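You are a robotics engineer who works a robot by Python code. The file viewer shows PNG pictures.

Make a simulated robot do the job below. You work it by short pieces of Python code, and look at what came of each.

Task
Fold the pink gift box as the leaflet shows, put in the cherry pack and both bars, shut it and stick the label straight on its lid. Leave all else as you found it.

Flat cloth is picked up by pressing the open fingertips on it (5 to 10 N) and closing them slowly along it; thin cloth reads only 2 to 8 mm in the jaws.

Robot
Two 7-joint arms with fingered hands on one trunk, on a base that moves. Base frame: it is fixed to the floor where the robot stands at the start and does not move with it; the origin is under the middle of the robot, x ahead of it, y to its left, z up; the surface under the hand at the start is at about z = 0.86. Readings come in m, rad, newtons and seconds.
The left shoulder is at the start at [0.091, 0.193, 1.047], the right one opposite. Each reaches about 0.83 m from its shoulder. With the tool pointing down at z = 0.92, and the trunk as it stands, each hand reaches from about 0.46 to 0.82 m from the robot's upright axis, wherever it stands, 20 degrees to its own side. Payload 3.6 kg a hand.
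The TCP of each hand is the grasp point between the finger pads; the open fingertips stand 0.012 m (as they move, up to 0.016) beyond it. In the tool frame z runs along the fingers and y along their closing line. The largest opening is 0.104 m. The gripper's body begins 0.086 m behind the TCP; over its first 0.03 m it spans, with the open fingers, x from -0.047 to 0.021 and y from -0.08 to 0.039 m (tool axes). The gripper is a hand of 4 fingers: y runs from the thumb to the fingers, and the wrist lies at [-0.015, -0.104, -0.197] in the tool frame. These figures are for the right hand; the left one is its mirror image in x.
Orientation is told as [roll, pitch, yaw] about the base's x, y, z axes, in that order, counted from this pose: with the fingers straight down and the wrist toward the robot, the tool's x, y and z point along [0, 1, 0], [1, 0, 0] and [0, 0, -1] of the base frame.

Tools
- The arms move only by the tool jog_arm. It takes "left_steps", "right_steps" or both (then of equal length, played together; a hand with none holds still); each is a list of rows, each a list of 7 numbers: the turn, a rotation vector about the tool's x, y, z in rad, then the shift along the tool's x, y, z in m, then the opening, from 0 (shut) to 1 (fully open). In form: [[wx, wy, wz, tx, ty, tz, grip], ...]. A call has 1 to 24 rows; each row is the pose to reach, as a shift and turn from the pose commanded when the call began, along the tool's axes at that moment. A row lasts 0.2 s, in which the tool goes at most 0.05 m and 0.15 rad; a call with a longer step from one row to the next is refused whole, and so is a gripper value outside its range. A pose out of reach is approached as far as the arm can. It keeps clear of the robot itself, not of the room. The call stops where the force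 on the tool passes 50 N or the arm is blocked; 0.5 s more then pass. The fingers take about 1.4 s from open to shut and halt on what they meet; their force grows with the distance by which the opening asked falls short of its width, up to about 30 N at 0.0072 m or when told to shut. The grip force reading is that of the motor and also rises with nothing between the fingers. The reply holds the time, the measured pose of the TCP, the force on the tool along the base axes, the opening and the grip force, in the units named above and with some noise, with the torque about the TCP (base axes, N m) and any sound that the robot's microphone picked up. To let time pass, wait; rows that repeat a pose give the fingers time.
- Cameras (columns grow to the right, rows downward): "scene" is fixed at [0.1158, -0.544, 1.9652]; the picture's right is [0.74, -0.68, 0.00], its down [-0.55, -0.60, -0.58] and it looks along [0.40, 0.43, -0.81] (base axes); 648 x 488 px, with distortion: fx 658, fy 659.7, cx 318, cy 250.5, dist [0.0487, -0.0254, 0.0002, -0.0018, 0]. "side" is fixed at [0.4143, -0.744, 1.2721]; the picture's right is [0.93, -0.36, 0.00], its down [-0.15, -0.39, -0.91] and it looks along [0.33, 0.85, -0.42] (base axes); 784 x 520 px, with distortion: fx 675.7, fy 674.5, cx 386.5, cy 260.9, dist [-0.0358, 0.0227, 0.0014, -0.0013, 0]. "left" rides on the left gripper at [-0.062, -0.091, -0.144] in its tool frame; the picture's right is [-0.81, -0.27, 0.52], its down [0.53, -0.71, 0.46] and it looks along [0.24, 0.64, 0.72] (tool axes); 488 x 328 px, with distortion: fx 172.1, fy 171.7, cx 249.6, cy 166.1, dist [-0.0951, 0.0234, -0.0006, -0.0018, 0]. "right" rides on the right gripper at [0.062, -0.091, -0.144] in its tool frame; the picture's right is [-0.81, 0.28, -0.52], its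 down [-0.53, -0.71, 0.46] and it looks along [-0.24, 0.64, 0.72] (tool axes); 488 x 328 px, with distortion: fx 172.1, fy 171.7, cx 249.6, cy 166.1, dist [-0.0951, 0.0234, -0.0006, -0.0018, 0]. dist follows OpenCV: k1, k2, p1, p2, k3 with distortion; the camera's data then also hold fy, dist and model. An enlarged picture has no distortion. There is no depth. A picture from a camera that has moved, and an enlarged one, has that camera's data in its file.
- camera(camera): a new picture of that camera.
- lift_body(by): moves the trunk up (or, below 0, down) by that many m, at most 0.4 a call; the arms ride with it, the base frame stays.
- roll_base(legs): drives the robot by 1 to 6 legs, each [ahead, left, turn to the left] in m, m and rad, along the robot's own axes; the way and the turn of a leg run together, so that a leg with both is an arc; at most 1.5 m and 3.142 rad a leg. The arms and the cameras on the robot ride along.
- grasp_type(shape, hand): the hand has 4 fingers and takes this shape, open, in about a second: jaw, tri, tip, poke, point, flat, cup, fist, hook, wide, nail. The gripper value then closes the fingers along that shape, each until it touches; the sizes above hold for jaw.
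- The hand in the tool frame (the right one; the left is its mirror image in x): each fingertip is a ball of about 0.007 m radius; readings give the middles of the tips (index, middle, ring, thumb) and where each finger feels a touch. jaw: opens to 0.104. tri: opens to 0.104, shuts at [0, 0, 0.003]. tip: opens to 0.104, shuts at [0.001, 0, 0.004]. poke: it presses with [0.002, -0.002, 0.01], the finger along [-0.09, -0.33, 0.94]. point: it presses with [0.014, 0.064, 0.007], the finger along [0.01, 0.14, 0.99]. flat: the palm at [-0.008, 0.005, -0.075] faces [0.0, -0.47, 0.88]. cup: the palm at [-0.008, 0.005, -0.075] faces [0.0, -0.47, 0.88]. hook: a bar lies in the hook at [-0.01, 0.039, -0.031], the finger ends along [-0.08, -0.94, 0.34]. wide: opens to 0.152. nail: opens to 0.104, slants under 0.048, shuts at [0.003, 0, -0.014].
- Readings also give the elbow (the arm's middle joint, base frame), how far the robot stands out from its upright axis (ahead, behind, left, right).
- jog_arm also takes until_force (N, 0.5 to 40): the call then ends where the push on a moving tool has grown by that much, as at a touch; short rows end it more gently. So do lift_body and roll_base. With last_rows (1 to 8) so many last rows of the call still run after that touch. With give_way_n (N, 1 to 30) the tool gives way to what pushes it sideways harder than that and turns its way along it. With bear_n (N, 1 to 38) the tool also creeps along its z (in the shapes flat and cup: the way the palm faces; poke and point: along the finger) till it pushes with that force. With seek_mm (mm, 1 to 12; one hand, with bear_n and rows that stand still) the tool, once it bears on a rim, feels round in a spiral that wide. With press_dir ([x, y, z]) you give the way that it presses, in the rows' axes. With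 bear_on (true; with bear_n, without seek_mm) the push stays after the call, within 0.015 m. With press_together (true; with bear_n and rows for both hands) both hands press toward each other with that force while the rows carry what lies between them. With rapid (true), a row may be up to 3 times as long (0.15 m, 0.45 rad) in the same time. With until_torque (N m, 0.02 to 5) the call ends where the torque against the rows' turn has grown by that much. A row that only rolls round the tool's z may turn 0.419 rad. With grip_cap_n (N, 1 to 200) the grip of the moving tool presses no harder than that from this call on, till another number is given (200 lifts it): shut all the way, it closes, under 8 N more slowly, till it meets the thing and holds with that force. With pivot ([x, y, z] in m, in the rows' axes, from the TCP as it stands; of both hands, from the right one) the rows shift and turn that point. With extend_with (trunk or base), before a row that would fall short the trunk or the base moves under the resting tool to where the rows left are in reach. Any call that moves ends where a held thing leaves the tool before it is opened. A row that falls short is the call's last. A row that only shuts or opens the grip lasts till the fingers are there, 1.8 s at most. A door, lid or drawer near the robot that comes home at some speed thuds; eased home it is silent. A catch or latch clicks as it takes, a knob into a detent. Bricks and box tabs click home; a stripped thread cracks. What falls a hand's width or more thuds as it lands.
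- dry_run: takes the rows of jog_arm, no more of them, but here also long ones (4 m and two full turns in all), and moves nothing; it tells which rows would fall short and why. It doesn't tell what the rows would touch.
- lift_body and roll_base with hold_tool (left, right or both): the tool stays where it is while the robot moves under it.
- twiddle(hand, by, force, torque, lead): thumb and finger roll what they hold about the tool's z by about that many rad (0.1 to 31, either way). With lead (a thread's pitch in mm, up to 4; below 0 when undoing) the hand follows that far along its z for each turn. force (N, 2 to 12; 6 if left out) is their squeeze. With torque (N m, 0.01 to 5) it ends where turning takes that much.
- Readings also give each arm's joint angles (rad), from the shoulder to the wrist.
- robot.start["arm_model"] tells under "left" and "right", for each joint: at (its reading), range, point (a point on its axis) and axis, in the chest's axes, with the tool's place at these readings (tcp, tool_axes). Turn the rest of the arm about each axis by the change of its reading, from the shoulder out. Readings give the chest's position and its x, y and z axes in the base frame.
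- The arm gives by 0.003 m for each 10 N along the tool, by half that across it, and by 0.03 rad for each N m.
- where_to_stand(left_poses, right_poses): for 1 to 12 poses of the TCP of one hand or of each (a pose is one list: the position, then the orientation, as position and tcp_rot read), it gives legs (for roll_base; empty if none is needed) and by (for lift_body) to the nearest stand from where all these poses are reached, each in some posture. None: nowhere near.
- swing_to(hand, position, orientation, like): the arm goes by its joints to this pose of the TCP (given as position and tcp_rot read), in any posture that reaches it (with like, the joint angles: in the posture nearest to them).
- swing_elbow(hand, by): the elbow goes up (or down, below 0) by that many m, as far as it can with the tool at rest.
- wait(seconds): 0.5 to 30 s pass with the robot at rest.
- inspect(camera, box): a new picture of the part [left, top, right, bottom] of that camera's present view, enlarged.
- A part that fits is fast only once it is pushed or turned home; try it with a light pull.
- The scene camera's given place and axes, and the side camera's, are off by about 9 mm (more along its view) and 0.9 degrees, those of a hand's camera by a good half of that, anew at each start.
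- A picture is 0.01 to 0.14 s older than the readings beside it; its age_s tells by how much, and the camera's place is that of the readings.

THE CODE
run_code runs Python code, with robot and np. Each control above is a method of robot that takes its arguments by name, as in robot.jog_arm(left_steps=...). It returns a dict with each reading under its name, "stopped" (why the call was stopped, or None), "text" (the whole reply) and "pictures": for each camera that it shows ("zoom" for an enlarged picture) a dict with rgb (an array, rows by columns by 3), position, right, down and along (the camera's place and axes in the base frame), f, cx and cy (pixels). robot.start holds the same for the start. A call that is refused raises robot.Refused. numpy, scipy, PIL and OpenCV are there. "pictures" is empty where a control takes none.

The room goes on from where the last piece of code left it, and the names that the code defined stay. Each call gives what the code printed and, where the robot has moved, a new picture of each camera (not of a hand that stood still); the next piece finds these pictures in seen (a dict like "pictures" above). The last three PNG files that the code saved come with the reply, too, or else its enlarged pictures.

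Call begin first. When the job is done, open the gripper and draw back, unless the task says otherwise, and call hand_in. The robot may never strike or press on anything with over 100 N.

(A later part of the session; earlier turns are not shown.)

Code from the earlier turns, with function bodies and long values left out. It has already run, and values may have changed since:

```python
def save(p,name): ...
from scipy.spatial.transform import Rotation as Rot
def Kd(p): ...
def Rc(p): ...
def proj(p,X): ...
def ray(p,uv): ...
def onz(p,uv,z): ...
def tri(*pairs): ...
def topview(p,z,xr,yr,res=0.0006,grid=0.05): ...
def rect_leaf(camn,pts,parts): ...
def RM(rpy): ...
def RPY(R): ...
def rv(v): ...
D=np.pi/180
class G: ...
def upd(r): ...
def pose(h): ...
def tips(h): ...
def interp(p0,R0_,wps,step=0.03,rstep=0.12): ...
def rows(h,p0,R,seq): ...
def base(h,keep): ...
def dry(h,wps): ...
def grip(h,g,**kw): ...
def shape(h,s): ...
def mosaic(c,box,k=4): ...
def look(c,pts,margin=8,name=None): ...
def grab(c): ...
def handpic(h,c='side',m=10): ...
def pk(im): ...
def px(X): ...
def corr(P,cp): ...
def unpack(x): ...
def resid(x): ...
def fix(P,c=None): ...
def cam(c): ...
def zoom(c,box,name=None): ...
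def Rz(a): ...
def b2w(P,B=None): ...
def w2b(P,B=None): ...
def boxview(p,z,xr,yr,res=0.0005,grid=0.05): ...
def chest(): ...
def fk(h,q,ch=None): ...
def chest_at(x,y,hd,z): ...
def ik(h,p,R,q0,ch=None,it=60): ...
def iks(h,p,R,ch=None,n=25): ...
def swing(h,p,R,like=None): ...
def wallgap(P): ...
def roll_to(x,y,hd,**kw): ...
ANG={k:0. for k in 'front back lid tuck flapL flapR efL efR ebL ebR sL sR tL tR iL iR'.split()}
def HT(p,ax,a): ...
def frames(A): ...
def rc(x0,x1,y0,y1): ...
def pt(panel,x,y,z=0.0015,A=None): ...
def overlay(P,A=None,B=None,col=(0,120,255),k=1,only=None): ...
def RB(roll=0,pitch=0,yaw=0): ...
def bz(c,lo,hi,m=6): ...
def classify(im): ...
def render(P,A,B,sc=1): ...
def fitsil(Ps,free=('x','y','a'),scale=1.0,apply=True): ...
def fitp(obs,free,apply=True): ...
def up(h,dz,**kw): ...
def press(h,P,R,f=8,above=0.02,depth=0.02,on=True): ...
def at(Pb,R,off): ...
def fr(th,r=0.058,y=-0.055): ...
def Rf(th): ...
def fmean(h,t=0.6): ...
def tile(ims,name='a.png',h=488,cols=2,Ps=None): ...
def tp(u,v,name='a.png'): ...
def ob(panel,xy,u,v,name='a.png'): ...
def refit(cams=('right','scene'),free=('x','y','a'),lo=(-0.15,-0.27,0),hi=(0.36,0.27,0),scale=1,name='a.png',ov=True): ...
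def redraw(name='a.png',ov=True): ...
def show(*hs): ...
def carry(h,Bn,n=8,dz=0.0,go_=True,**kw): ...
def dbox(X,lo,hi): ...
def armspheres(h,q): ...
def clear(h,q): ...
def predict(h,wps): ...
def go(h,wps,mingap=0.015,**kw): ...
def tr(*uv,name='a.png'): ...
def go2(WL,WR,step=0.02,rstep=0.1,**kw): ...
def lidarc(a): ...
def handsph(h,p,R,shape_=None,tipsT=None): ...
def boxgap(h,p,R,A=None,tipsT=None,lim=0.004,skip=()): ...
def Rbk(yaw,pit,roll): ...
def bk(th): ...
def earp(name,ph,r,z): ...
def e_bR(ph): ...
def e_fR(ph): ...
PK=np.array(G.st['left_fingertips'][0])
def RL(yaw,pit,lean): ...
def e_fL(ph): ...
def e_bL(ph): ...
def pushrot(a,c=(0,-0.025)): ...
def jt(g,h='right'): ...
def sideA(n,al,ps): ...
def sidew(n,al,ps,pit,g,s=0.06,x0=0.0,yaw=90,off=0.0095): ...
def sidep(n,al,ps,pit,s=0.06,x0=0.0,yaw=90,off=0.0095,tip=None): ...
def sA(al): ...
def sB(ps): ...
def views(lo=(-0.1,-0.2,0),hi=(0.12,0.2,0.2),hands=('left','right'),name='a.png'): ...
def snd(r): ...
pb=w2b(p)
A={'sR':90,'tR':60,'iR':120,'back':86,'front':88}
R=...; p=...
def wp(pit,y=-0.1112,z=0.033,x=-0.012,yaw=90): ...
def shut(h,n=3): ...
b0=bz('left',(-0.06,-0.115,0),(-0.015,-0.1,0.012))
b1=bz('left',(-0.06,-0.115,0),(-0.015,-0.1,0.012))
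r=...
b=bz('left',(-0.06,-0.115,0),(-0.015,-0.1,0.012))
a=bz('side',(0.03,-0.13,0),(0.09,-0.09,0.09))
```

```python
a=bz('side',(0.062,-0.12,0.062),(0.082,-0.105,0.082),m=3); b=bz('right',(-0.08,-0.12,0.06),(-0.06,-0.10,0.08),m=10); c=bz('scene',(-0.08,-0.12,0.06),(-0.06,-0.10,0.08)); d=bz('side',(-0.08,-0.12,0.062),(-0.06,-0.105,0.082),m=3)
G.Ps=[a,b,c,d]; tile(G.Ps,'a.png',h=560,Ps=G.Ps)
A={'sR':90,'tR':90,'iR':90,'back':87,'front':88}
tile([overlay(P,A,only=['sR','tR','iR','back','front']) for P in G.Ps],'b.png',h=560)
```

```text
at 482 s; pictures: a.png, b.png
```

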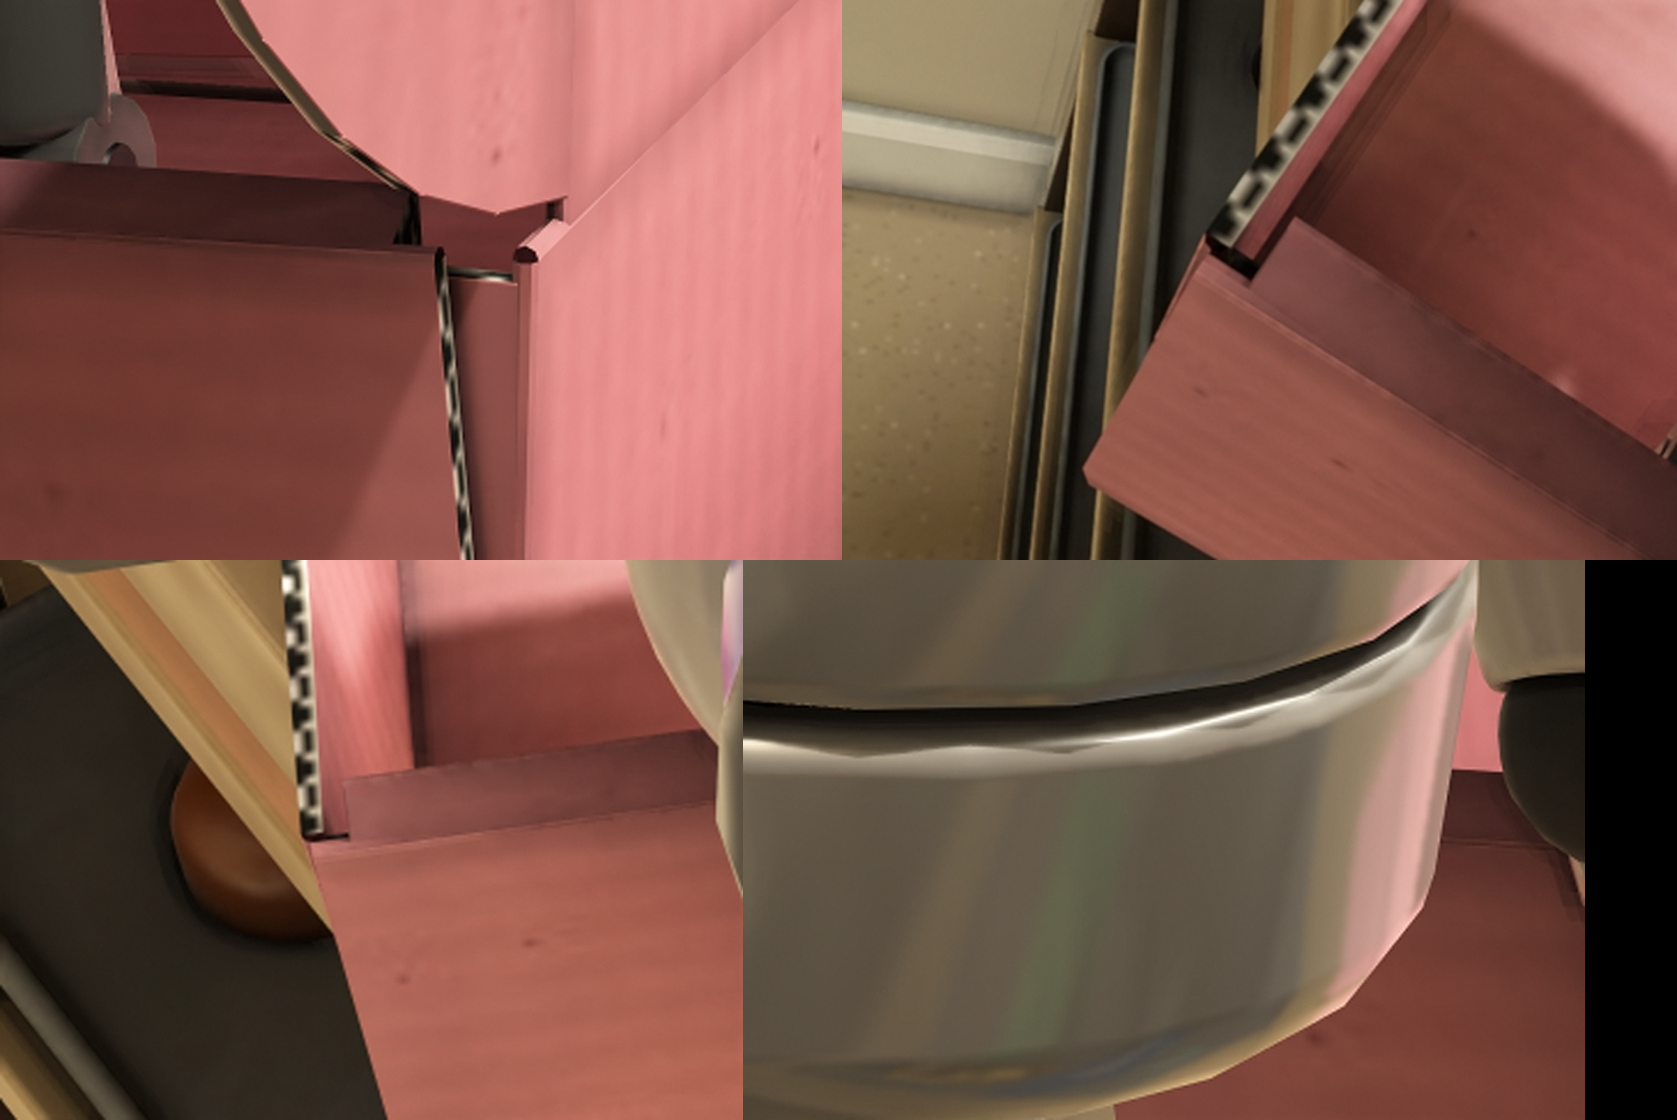

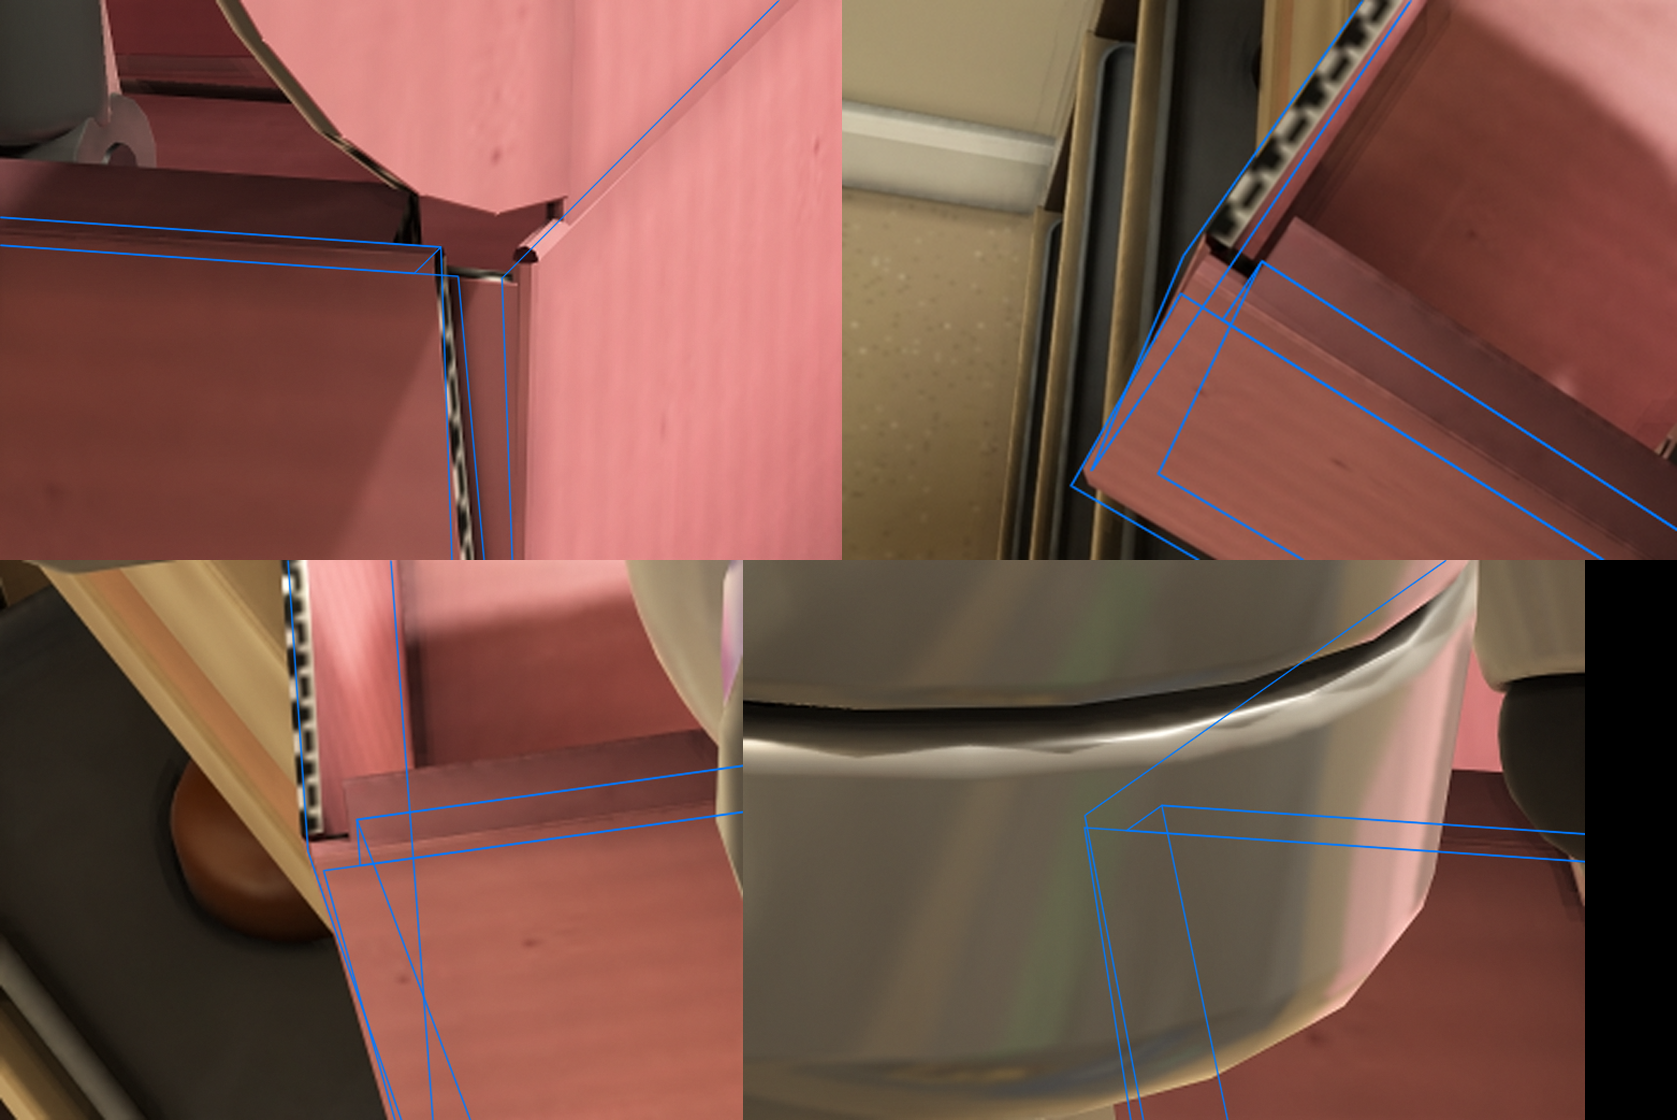

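```python
def fp(g,y,z,pit=12,x=-0.001,h='right',yaw=90):
    return (*at((x,y,z),RB(0,pit,yaw),jt(g,h)[1]),g)
p,R=pose('right'); print(np.round(w2b(p+np.array(G.st['right_fingertips'])@R.T),4))
r=go('right',[fp(0.12,-0.1005,0.033)],step=0.002); print(snd(r))
r=go('right',[fp(0.18,-0.1015,0.033),fp(0.25,-0.1025,0.033)],step=0.002); print(snd(r))
p,R=pose('right'); print(np.round(w2b(p+np.array(G.st['right_fingertips'])@R.T),4))
b0=bz('left',(-0.06,-0.115,0),(-0.015,-0.1,0.012)); a0=bz('side',(0.062,-0.12,0.062),(0.082,-0.105,0.082),m=3)
tile([b0,a0],'a.png',h=480)
```

```text
[[-0.0131 -0.1029  0.0327]
 [ 0.     -0.1013  0.0306]
 [ 0.0155 -0.1013  0.0347]
 [-0.0103 -0.1193  0.0357]]
R box [-0.0109 -0.1129  0.0377] rpyB [-0.3 12.4 89.7] F [1.3, 2.8, -0.3] w 0.0157 gf 0.1 elb [ 0.41 -0.13  1.11] q [ 1.74  0.36 -1.42  1.59  1.1  -1.23  0.47] touch [[0.0, 0.0065, 0.003], [-0.0105, 0.0081, 0.0042], [-0.0273, 0.0065, 0.0008], None]
[]
R box [-0.0115 -0.1218  0.0403] rpyB [ 0.2 12.3 89.8] F [2.0, 1.7, -0.5] w 0.0258 gf 0.0 elb [ 0.42 -0.15  1.11] q [ 1.73  0.39 -1.41  1.63  1.11 -1.24  0.48] touch [[0.0059, 0.0164, 0.0053], [-0.0116, 0.0158, 0.0059], [-0.0275, 0.0144, 0.0018], None]
[]
[[-0.0179 -0.1025  0.0313]
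 [-0.0002 -0.1015  0.0321]
 [ 0.0151 -0.1019  0.0355]
 [-0.0119 -0.1427  0.0406]]
at 485 s; pictures: scene, right, side, a.png
```

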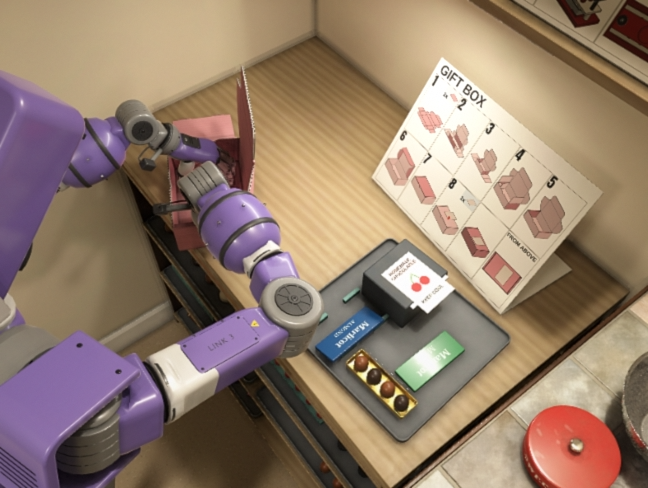

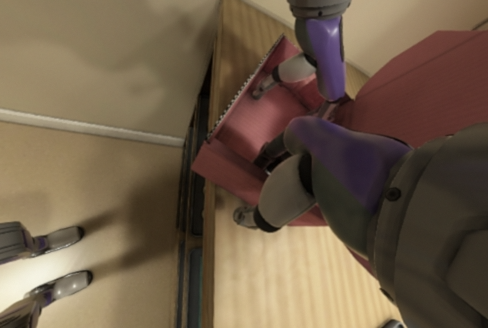

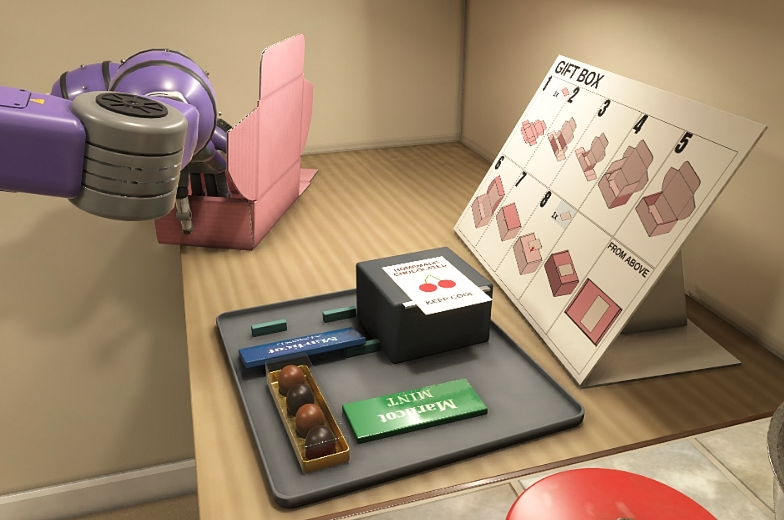

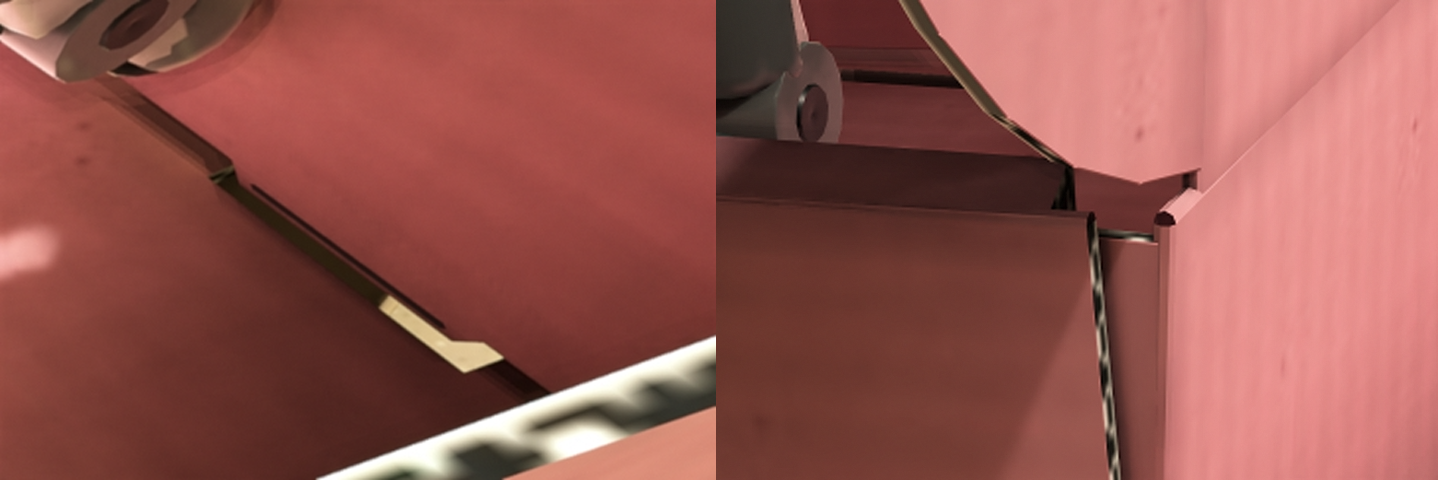

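```python
r=go('right',[fp(0.25,-0.1065,0.033)],step=0.001,until_force=6); print(snd(r))
yb=w2b(G.cmd['right'][0]+G.cmd['right'][1]@jt(.25)[1])[1]; print(yb)
r=go('right',[fp(0.25,yb,0.024)],step=0.0015,until_force=15); print(snd(r))
show('left')
b0=bz('left',(-0.06,-0.115,0),(-0.015,-0.1,0.012)); a0=bz('side',(0.062,-0.12,0.062),(0.082,-0.105,0.082),m=3)
tile([b0,a0],'a.png',h=480)
```

```text
R box [-0.0115 -0.1227  0.0405] rpyB [ 0.1 11.7 90. ] F [5.0, 7.9, -1.2] w 0.0259 gf 0.1 elb [ 0.42 -0.15  1.11] q [ 1.73  0.4  -1.41  1.65  1.1  -1.24  0.49] touch [[0.0055, 0.0166, 0.0045], [-0.0116, 0.0166, 0.0049], [-0.0276, 0.0155, 0.0014], None]
[]
-0.10649999999999996
R box [-0.0131 -0.1232  0.0379] rpyB [-0.1 11.6 90.2] F [6.3, 10.9, 6.5] w 0.0259 gf 0.0 elb [ 0.41 -0.15  1.1 ] q [ 1.72  0.4  -1.42  1.65  1.09 -1.23  0.49] touch [[0.0062, 0.0152, 0.0037], [-0.0119, 0.015, 0.0038], [-0.0266, 0.0137, 0.0008], None]
[]
L box [-0.0042  0.0435  0.0131] rpyB [ 0.3 -0.9  4.8] F [-1.1, -2.5, 21.1] w 0.083 gf 0.7 elb [0.2  0.42 1.02] q [ 1.32  0.47 -0.67  1.28  1.   -1.17 -0.32] touch [None, [0.0078, 0.048, 0.0116], None, [-0.0037, -0.0587, 0.009]]
at 488 s; pictures: scene, right, side, a.png
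```

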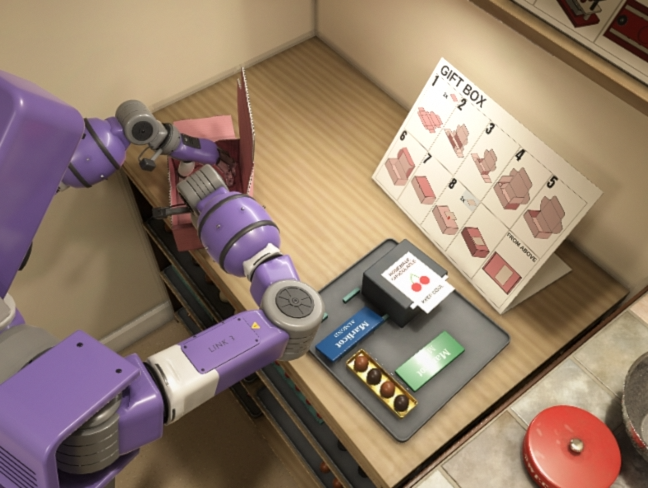

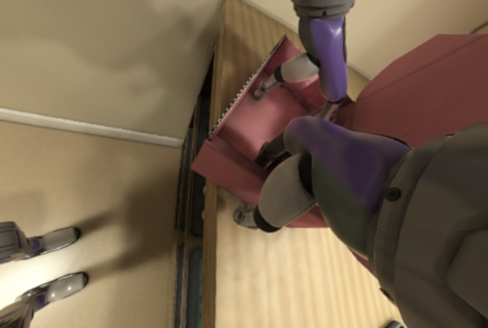

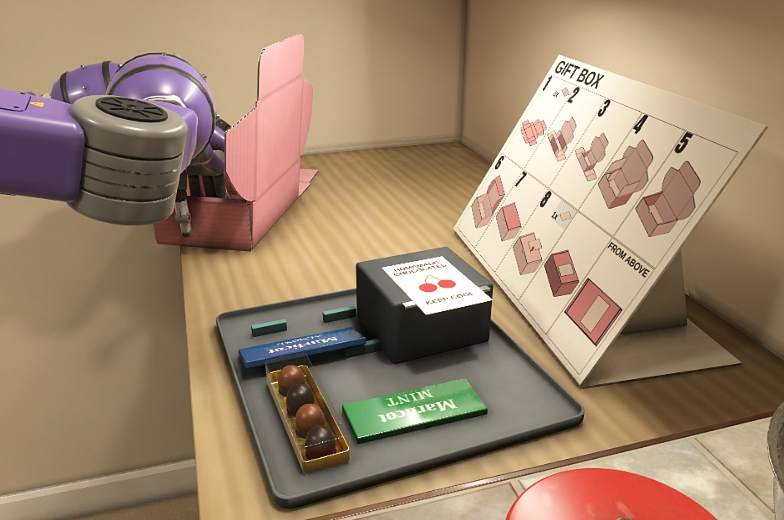

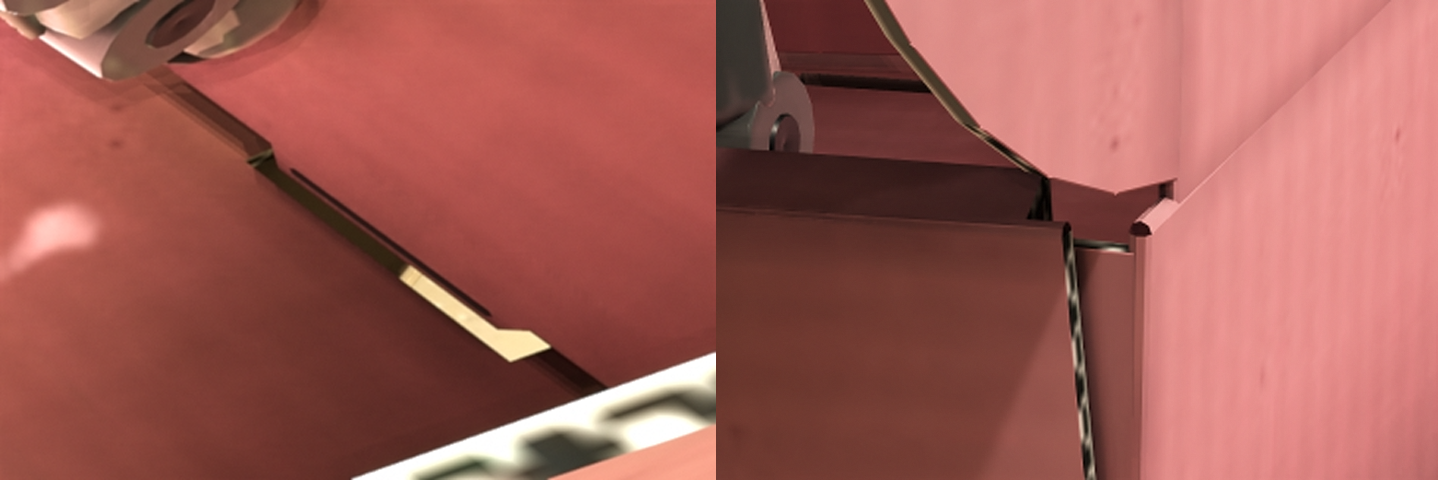

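```python
G.B[:2]=b2w([0,-0.003,0])[:2]
ANG.update({'sR':90,'tR':66,'iR':114,'back':87,'front':88})
r=go('right',[fp(0.25,-0.1015,0.030),fp(0.25,-0.101,0.028,pit=-6,x=0.014)],step=0.003,rstep=0.04); print(snd(r))
r=go('right',[fp(0.18,-0.101,0.028,pit=-6,x=0.014),fp(0.13,-0.101,0.028,pit=-6,x=0.014)],step=0.002); 
r=shut('right'); show('right')
print(PK)
def hh(pl,Rl,Tl,pr=None,Rr=None,Tr=None):
    if pr is None: pr,Rr=pose('right')
    X,r,n=handsph('left',pl,Rl,tipsT=Tl); Y,s,m=handsph('right',pr,Rr,tipsT=Tr)
    d=np.linalg.norm(X[:,None]-Y[None],axis=2)-r[:,None]-s[None]; i,j=np.unravel_index(d.argmin(),d.shape)
    return round(float(d.min())*1000),n[i],m[j]
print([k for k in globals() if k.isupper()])
views();
```

```text
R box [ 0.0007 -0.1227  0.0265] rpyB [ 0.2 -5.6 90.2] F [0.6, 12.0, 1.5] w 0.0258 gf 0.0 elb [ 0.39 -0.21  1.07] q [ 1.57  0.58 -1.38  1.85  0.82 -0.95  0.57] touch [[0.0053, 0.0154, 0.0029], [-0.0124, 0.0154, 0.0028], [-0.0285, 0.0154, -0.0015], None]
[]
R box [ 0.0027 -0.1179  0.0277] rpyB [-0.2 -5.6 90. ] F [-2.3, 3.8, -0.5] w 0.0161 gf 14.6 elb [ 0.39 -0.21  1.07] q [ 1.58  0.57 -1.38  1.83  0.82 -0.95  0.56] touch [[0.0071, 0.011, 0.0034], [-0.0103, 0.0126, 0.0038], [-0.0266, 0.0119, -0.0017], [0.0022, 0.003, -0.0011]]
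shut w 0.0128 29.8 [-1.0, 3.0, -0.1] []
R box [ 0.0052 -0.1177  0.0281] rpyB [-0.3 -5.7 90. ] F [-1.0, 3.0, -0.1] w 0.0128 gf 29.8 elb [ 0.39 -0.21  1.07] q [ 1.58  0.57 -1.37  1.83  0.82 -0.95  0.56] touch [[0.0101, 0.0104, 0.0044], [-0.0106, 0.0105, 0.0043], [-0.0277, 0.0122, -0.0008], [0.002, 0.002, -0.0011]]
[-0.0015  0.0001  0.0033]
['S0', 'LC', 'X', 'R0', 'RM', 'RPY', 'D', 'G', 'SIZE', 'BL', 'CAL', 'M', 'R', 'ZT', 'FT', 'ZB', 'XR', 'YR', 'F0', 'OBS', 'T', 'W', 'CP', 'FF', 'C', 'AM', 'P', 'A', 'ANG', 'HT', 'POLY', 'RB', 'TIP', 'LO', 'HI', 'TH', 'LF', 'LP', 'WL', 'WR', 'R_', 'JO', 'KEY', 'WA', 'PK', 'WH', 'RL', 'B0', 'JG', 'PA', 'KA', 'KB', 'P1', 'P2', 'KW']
at 492 s; pictures: scene, right, side, a.png
```

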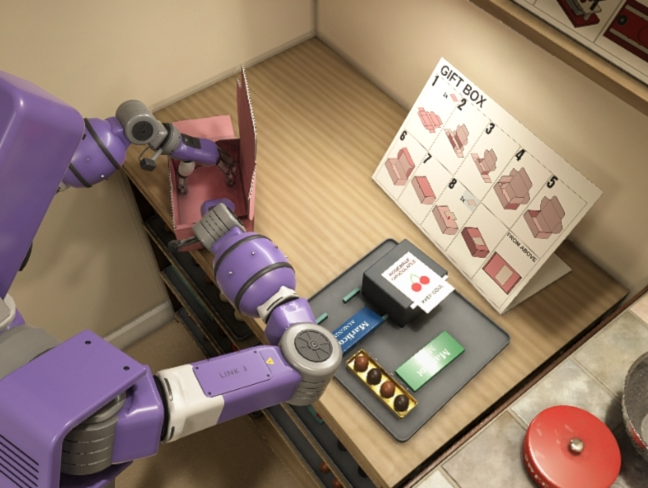

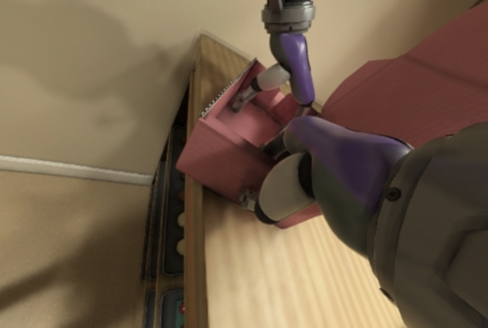

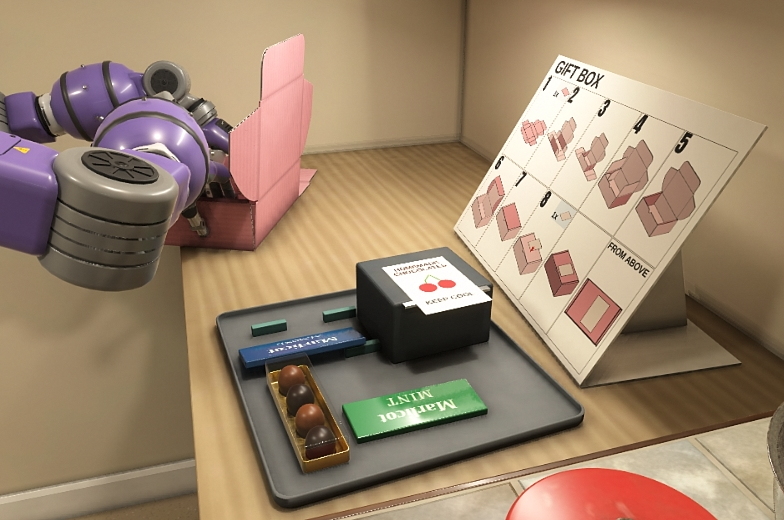

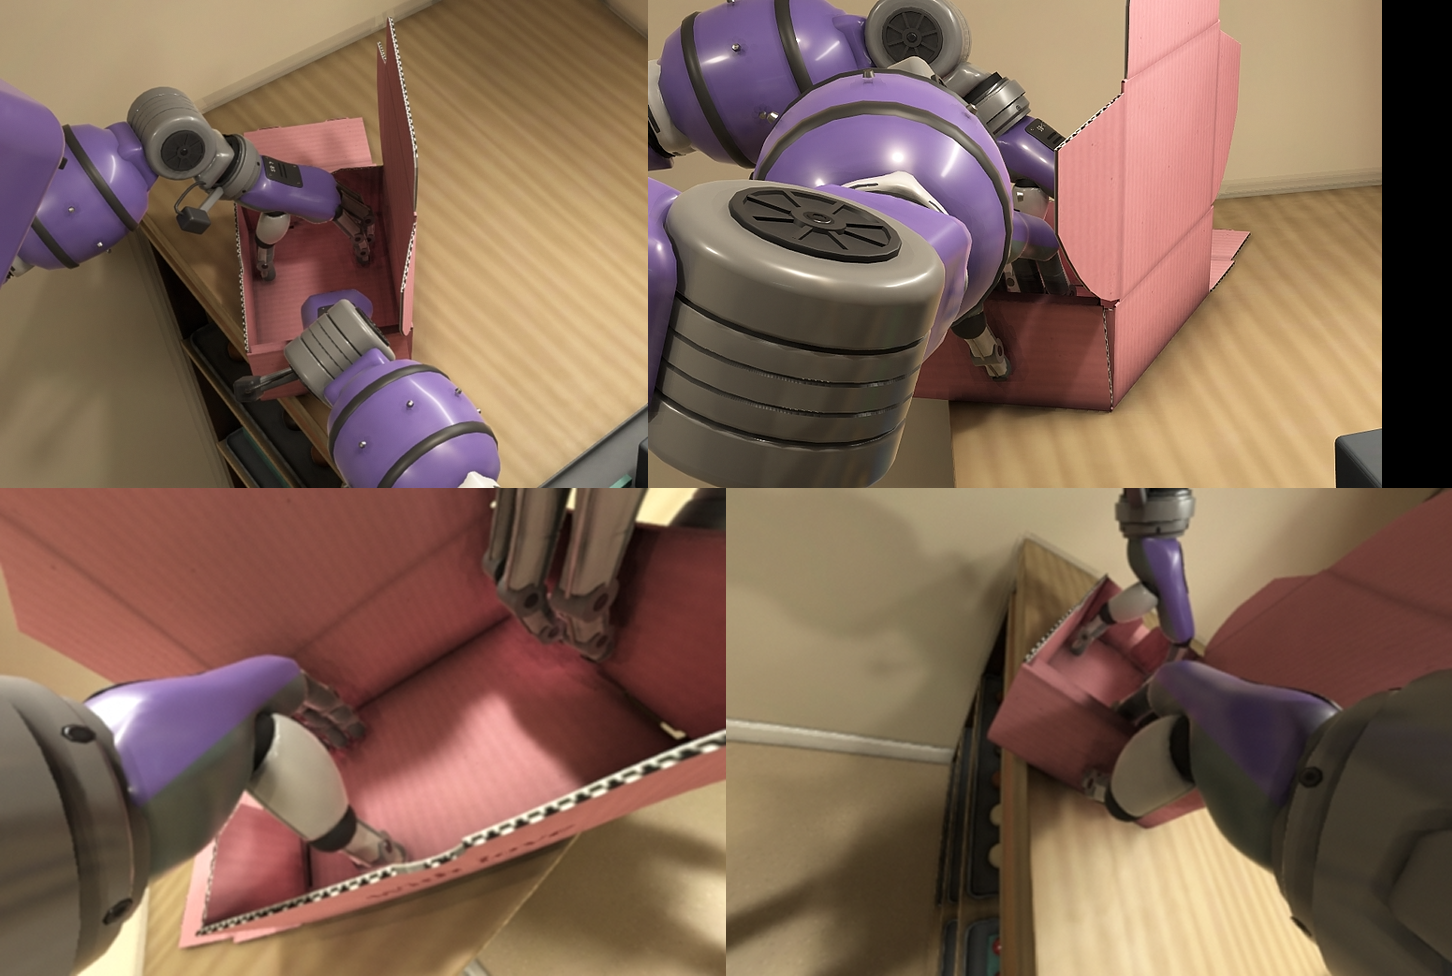

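```python
r=go('right',[(*wp(-6,y=-0.112,z=0.026,x=0.004),0.11)],step=0.002)
r=shut('right'); show('right')
p,R=pose('left'); pb=w2b(p)
go('left',[(b2w(pb+[0,0,0.02]),R,0.6),(b2w([-0.02,0.03,0.13]),R,0.6)],step=0.02)
shape('left','poke'); upd(robot.wait(seconds=0.6)); show()
TL=np.array(G.st['left_fingertips']); print(TL, G.grip)
res=[]
for yaw in (-45,-30,-15,0,10):
  for pit in (-25,-15,-5):
    for lean in (0,10,20):
        R=Rz(G.B[2])@RM(np.array([0,0,0]))*0 if False else Rz(G.B[2])@Rot.from_rotvec([-lean*D,0,0]).as_matrix()@RM(np.array([0,pit,yaw])*D) if 'Rot' in globals() else None
        if R is None: break
print('Rot' in globals())
```

```text
R box [ 0.0042 -0.1147  0.0292] rpyB [ 0.1 -5.9 89.9] F [-4.2, -3.2, -1.3] w 0.0142 gf 11.6 elb [ 0.39 -0.2   1.08] q [ 1.59  0.57 -1.39  1.81  0.83 -0.93  0.56] touch [[0.0064, 0.0077, 0.0029], [-0.0109, 0.0092, 0.0034], [-0.0272, 0.0091, -0.0009], [0.0021, -0.0008, 0.0017]]
shut w 0.0109 30.2 [-4.7, -5.0, 0.2] []
R box [ 0.0038 -0.1155  0.0298] rpyB [ 0.3 -6.  90.1] F [-4.7, -5.0, 0.2] w 0.0109 gf 30.2 elb [ 0.39 -0.2   1.08] q [ 1.59  0.57 -1.39  1.81  0.83 -0.93  0.56] touch [[0.0047, 0.0095, 0.0036], [-0.0109, 0.0095, 0.0032], [-0.0281, 0.0092, -0.0016], [0.001, 0.0, -0.0004]]
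L box [-0.0069  0.0485  0.0242] rpyB [ 0.2 -1.   5. ] F [-0.9, -0.1, -0.8] w 0.0587 gf 0.1 elb [0.21 0.43 1.03] q [ 1.33  0.48 -0.66  1.31  1.   -1.19 -0.3 ] touch None
   >> stopped in row 3 (left hand): the held thing left the tool; the commanded pose is now the measured one []
L box [-0.0072  0.0479  0.0238] rpyB [ 0.3 -0.7  5.2] F [1.5, -1.9, 0.4] w 0.0 gf 0.0 elb [0.21 0.43 1.03] q [ 1.33  0.48 -0.66  1.31  1.   -1.19 -0.3 ] touch [None, None, None, [0.0023, -0.0552, -0.0507]]
R box [ 0.0055 -0.1117  0.0301] rpyB [ 0.2 -6.4 90.5] F [-0.6, 1.3, 0.4] w 0.011 gf 30.3 elb [ 0.39 -0.2   1.08] q [ 1.59  0.57 -1.39  1.81  0.83 -0.92  0.56] touch [[0.0021, 0.0114, 0.0032], [-0.0112, 0.0098, 0.0034], [-0.0276, 0.0096, -0.0005], [0.0009, 0.0018, -0.0003]]
[[-0.0019 -0.0004  0.003 ]
 [ 0.0092 -0.0038 -0.0469]
 [ 0.025  -0.007  -0.0544]
 [-0.0041 -0.0039 -0.0403]] {'left': 1.0, 'right': 0}
True
at 497 s; pictures: scene, right, left, side
```

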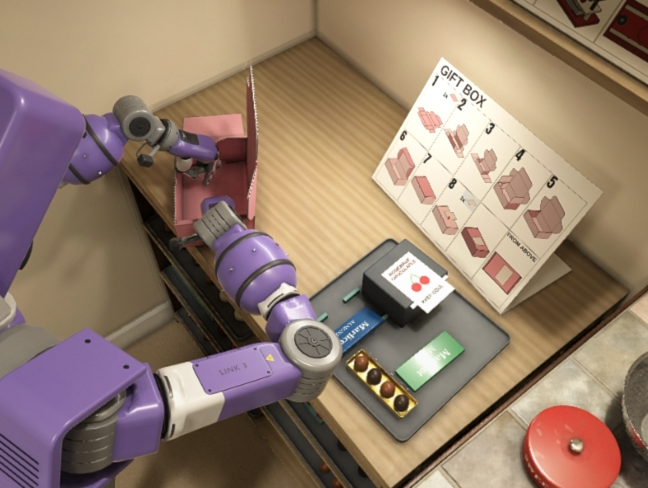

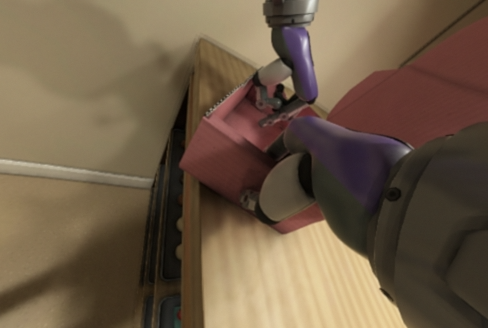

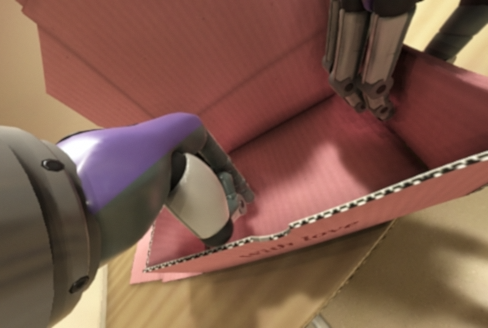

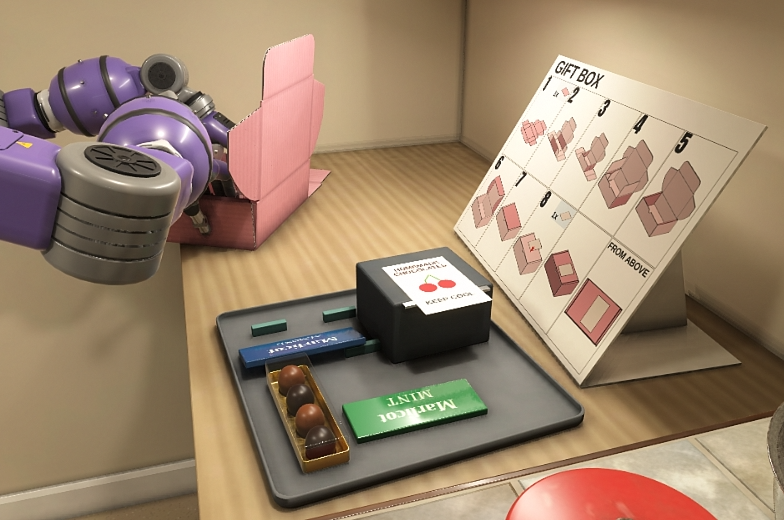

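```python
p,R=pose('left'); pb=w2b(p)
def goon(h,W,**kw):
    for k in range(3):
        r=go(h,W,**kw)
        if not(r['stopped'] and 'held thing' in r['stopped']): break
        p=pose(h)[0]
        if len(W)>1 and np.linalg.norm(p-W[-1][0])<np.linalg.norm(W[0][0]-W[-1][0]): W=W[1:]
    return r
goon('left',[(b2w(pb+[0.008,0,0.006]),R),(b2w([0.0,0.04,0.12]),R)],step=0.015)
L=views(); redraw()
```

```text
L box [0.0004 0.0399 0.1194] rpyB [ 0.1 -1.   5. ] F [0.1, -0.5, -0.3] w 0.0 gf 0.0 elb [0.23 0.43 1.06] q [ 1.48  0.48 -0.64  1.39  1.03 -1.38 -0.19] touch None
at 499 s; pictures: scene, left, side, a.png
```

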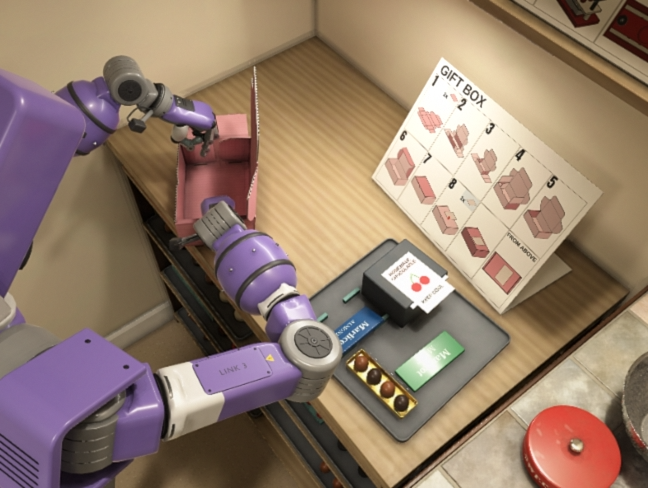

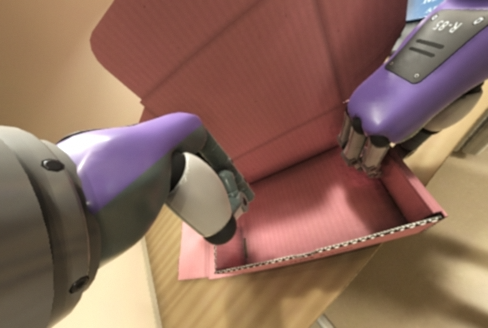

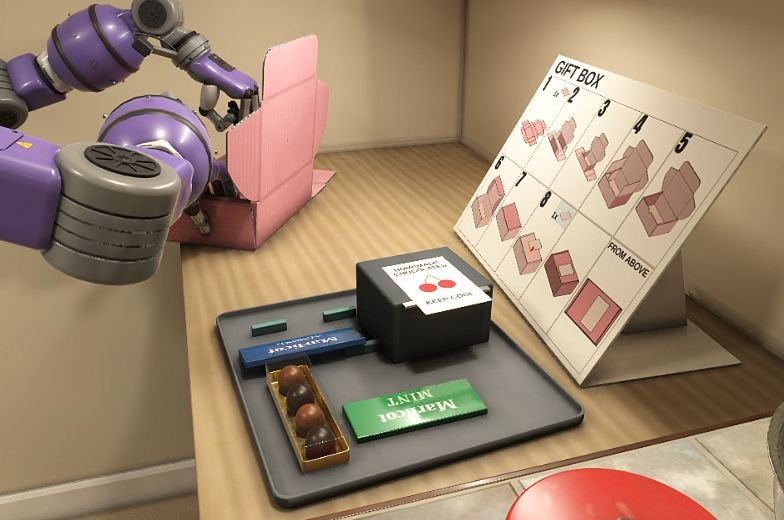

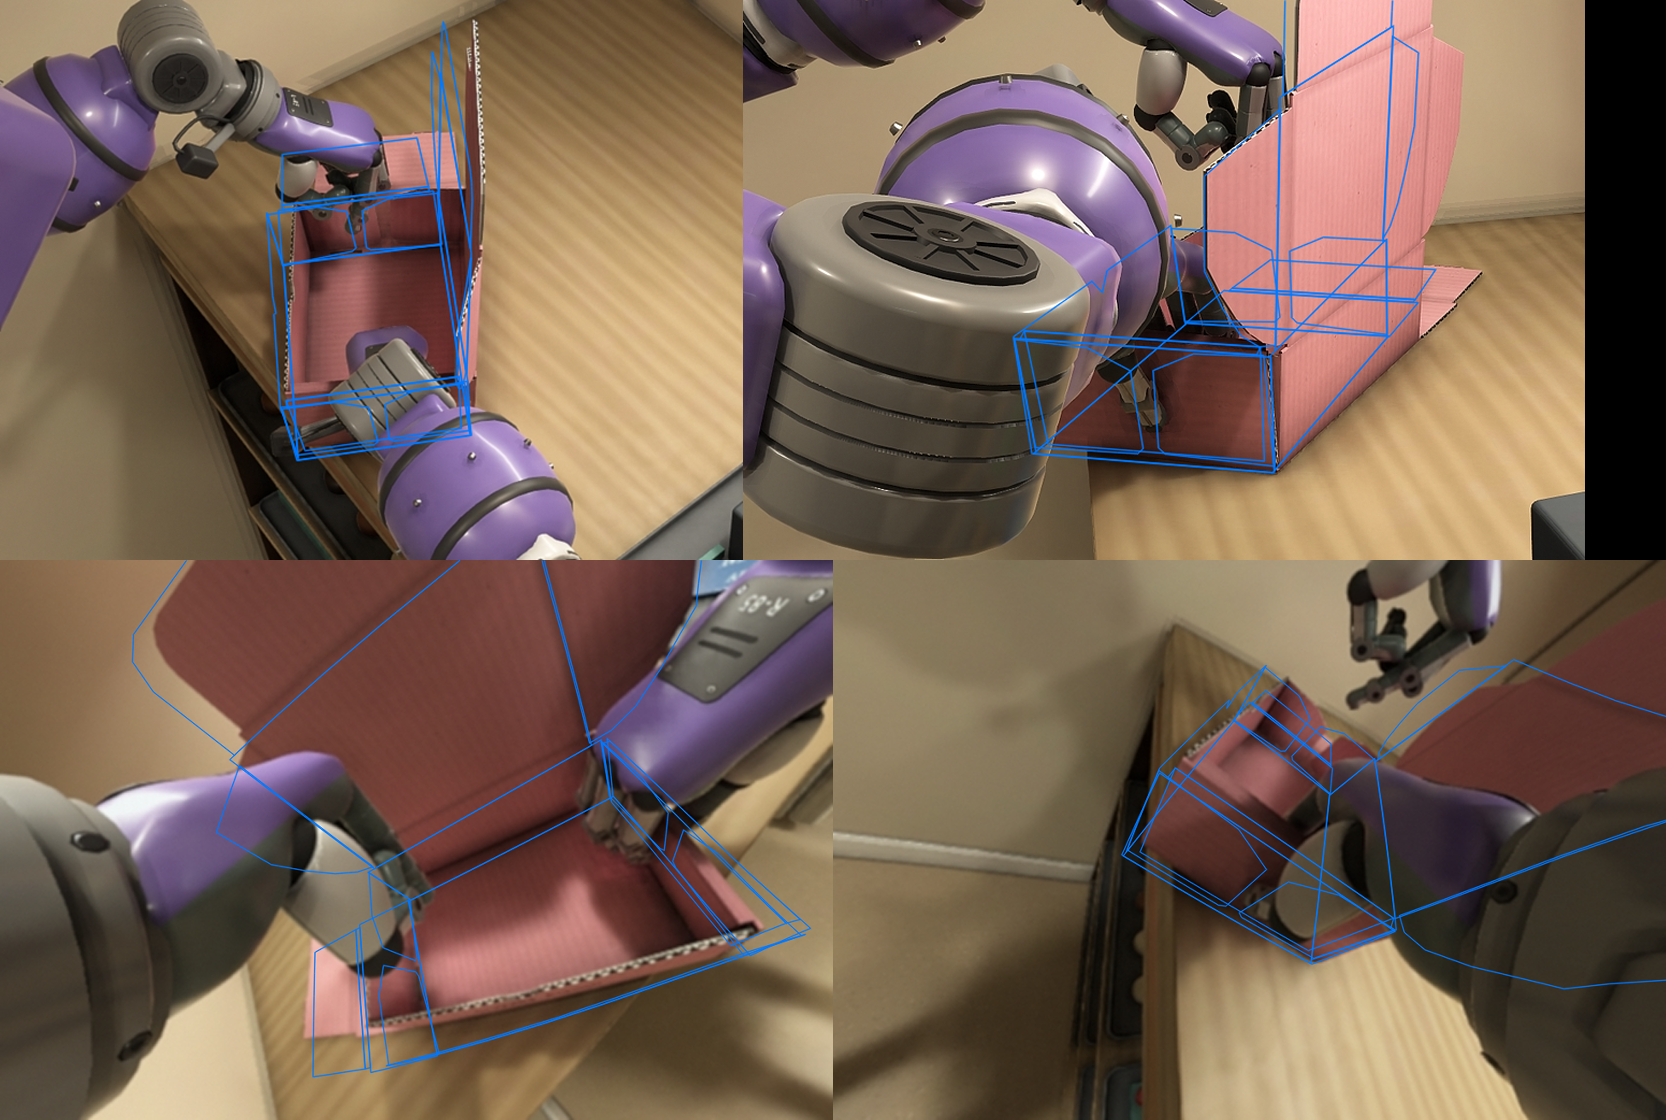

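```python
obs=[ob('base',(0.076,-0.116),1279,467),ob('iL',(0.068,0.267),1482,270),ob('iL',(0.068,0.267),455,133),ob('iL',(-0.068,0.267),304,1036),ob('front',(-0.148,-0.113),752,930),ob('front',(-0.148,-0.113),286,390),ob('front',(-0.148,0.113),369,1025),ob('front',(-0.148,-0.113),1187,757)]
fitp(obs,['x','y','a','front']); redraw()
show()
res=[]
for yaw in (-45,-30,-15,0,10):
  for pit in (-30,-20,-10):
    for lean in (0,10,20):
        R=RL(yaw,pit,lean); p,_=at((-0.045,-0.111,0.085),R,PK)
        pr=predict('left',[(p+[0,0,0.03],R),(p,R)])
        print((yaw,pit,lean),hh(p,R,TL),{k:v for k,v in boxgap('left',p,R,None,TL).items() if k[1] not in('tip0',)},pr['ok'],pr['near'],pr['gap'],pr['margin'])
```

```text
fit B [0.5735 0.2938] -36.8 {'front': np.float64(90.5)} res [ 0.1  4.2  0.6  1.5 -1.1 -0.5  0.6  1.4 -1.6  1.8  0.5  0.4 -2.1  0.4 -0.9  1.8]
L box [-0.0159  0.0306  0.1194] rpyB [ 0.1 -1.  10.3] F [0.1, -0.5, -0.3] w 0.0 gf 0.0 elb [0.23 0.43 1.06] q [ 1.48  0.48 -0.64  1.39  1.03 -1.38 -0.19] touch None
R box [ 0.0035 -0.12    0.0301] rpyB [ 0.2 -6.2 95.5] F [0.3, 0.4, 0.5] w 0.011 gf 30.0 elb [ 0.39 -0.2   1.08] q [ 1.59  0.57 -1.39  1.81  0.83 -0.92  0.56] touch [[0.0032, 0.0117, 0.0032], [-0.0102, 0.0098, 0.0034], [-0.0287, 0.0081, -0.0004], [-0.0004, 0.0022, -0.0004]]
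(-45, -30, 0) (15, 'f2', 'palm') {} True table 0.133 0.46
(-45, -30, 10) (18, 'f1', 'palm') {} True table 0.111 0.41
(-45, -30, 20) (20, 'f1', 'palm') {} True table 0.088 0.36
(-45, -20, 0) (6, 'f2', 'palm') {} True wall 0.14 0.44
(-45, -20, 10) (10, 'f1', 'palm') {} True table 0.136 0.39
(-45, -20, 20) (12, 'f1', 'palm') {} True table 0.113 0.34
(-45, -10, 0) (-2, 'f2', 'palm') {} True wall 0.142 0.4
(-45, -10, 10) (1, 'f2', 'palm') {} True wall 0.143 0.35
(-45, -10, 20) (4, 'f1', 'palm') {} True table 0.138 0.3
(-30, -30, 0) (18, 'f1', 'palm') {} True wall 0.135 0.66
(-30, -30, 10) (20, 'f1', 'palm') {} True table 0.124 0.66
(-30, -30, 20) (23, 'f1', 'palm') {} True table 0.104 0.62
(-30, -20, 0) (9, 'f1', 'palm') {} True wall 0.136 0.64
(-30, -20, 10) (11, 'f1', 'palm') {} True wall 0.139 0.59
(-30, -20, 20) (14, 'f1', 'palm') {} True table 0.127 0.55
(-30, -10, 0) (1, 'f1', 'palm') {} True wall 0.138 0.54
(-30, -10, 10) (2, 'f1', 'palm') {} True wall 0.141 0.5
(-30, -10, 20) (4, 'f1', 'palm') {} True wall 0.143 0.46
(-15, -30, 0) (21, 'f1', 'palm') {} True wall 0.131 0.6
(-15, -30, 10) (23, 'f1', 'palm') {} True table 0.131 0.67
(-15, -30, 20) (24, 'f0', 'f0') {} True table 0.118 0.66
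(-15, -20, 0) (11, 'f1', 'palm') {} True wall 0.131 0.6
(-15, -20, 10) (14, 'f1', 'palm') {} True wall 0.135 0.64
(-15, -20, 20) (17, 'f1', 'palm') {} True table 0.137 0.64
(-15, -10, 0) (2, 'f1', 'palm') {} True wall 0.133 0.62
(-15, -10, 10) (5, 'f1', 'palm') {} True wall 0.138 0.61
(-15, -10, 20) (9, 'f1', 'palm') {} True wall 0.141 0.58
(0, -30, 0) (23, 'f0', 'palm') {} True wall 0.129 0.41
(0, -30, 10) (23, 'f0', 'palm') {} True wall 0.132 0.48
(0, -30, 20) (24, 'f0', 'f0') {} True table 0.132 0.56
(0, -20, 0) (15, 'f1', 'palm') {} True wall 0.129 0.43
(0, -20, 10) (18, 'f0', 'palm') {} True wall 0.133 0.53
(0, -20, 20) (19, 'f0', 'f0') {} True wall 0.136 0.62
(0, -10, 0) (7, 'f1', 'palm') {} True wall 0.131 0.49
(0, -10, 10) (10, 'f1', 'palm') {} True wall 0.135 0.6
(0, -10, 20) (12, 'f0', 'palm') {} True wall 0.139 0.6
(10, -30, 0) (23, 'f0', 'palm') {} True wall 0.13 0.3
(10, -30, 10) (23, 'f0', 'palm') {} True wall 0.132 0.37
(10, -30, 20) (24, 'f0', 'f0') {} True wall 0.135 0.44
(10, -20, 0) (17, 'f0', 'palm') {} True wall 0.13 0.34
(10, -20, 10) (18, 'f0', 'palm') {} True wall 0.133 0.43
(10, -20, 20) (19, 'f0', 'f0') {} True wall 0.136 0.52
(10, -10, 0) (10, 'f0', 'palm') {} True wall 0.133 0.42
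(10, -10, 10) (11, 'f0', 'palm') {} True wall 0.135 0.51
(10, -10, 20) (13, 'f0', 'palm') {} True wall 0.139 0.6
at 499 s; pictures: a.png
```

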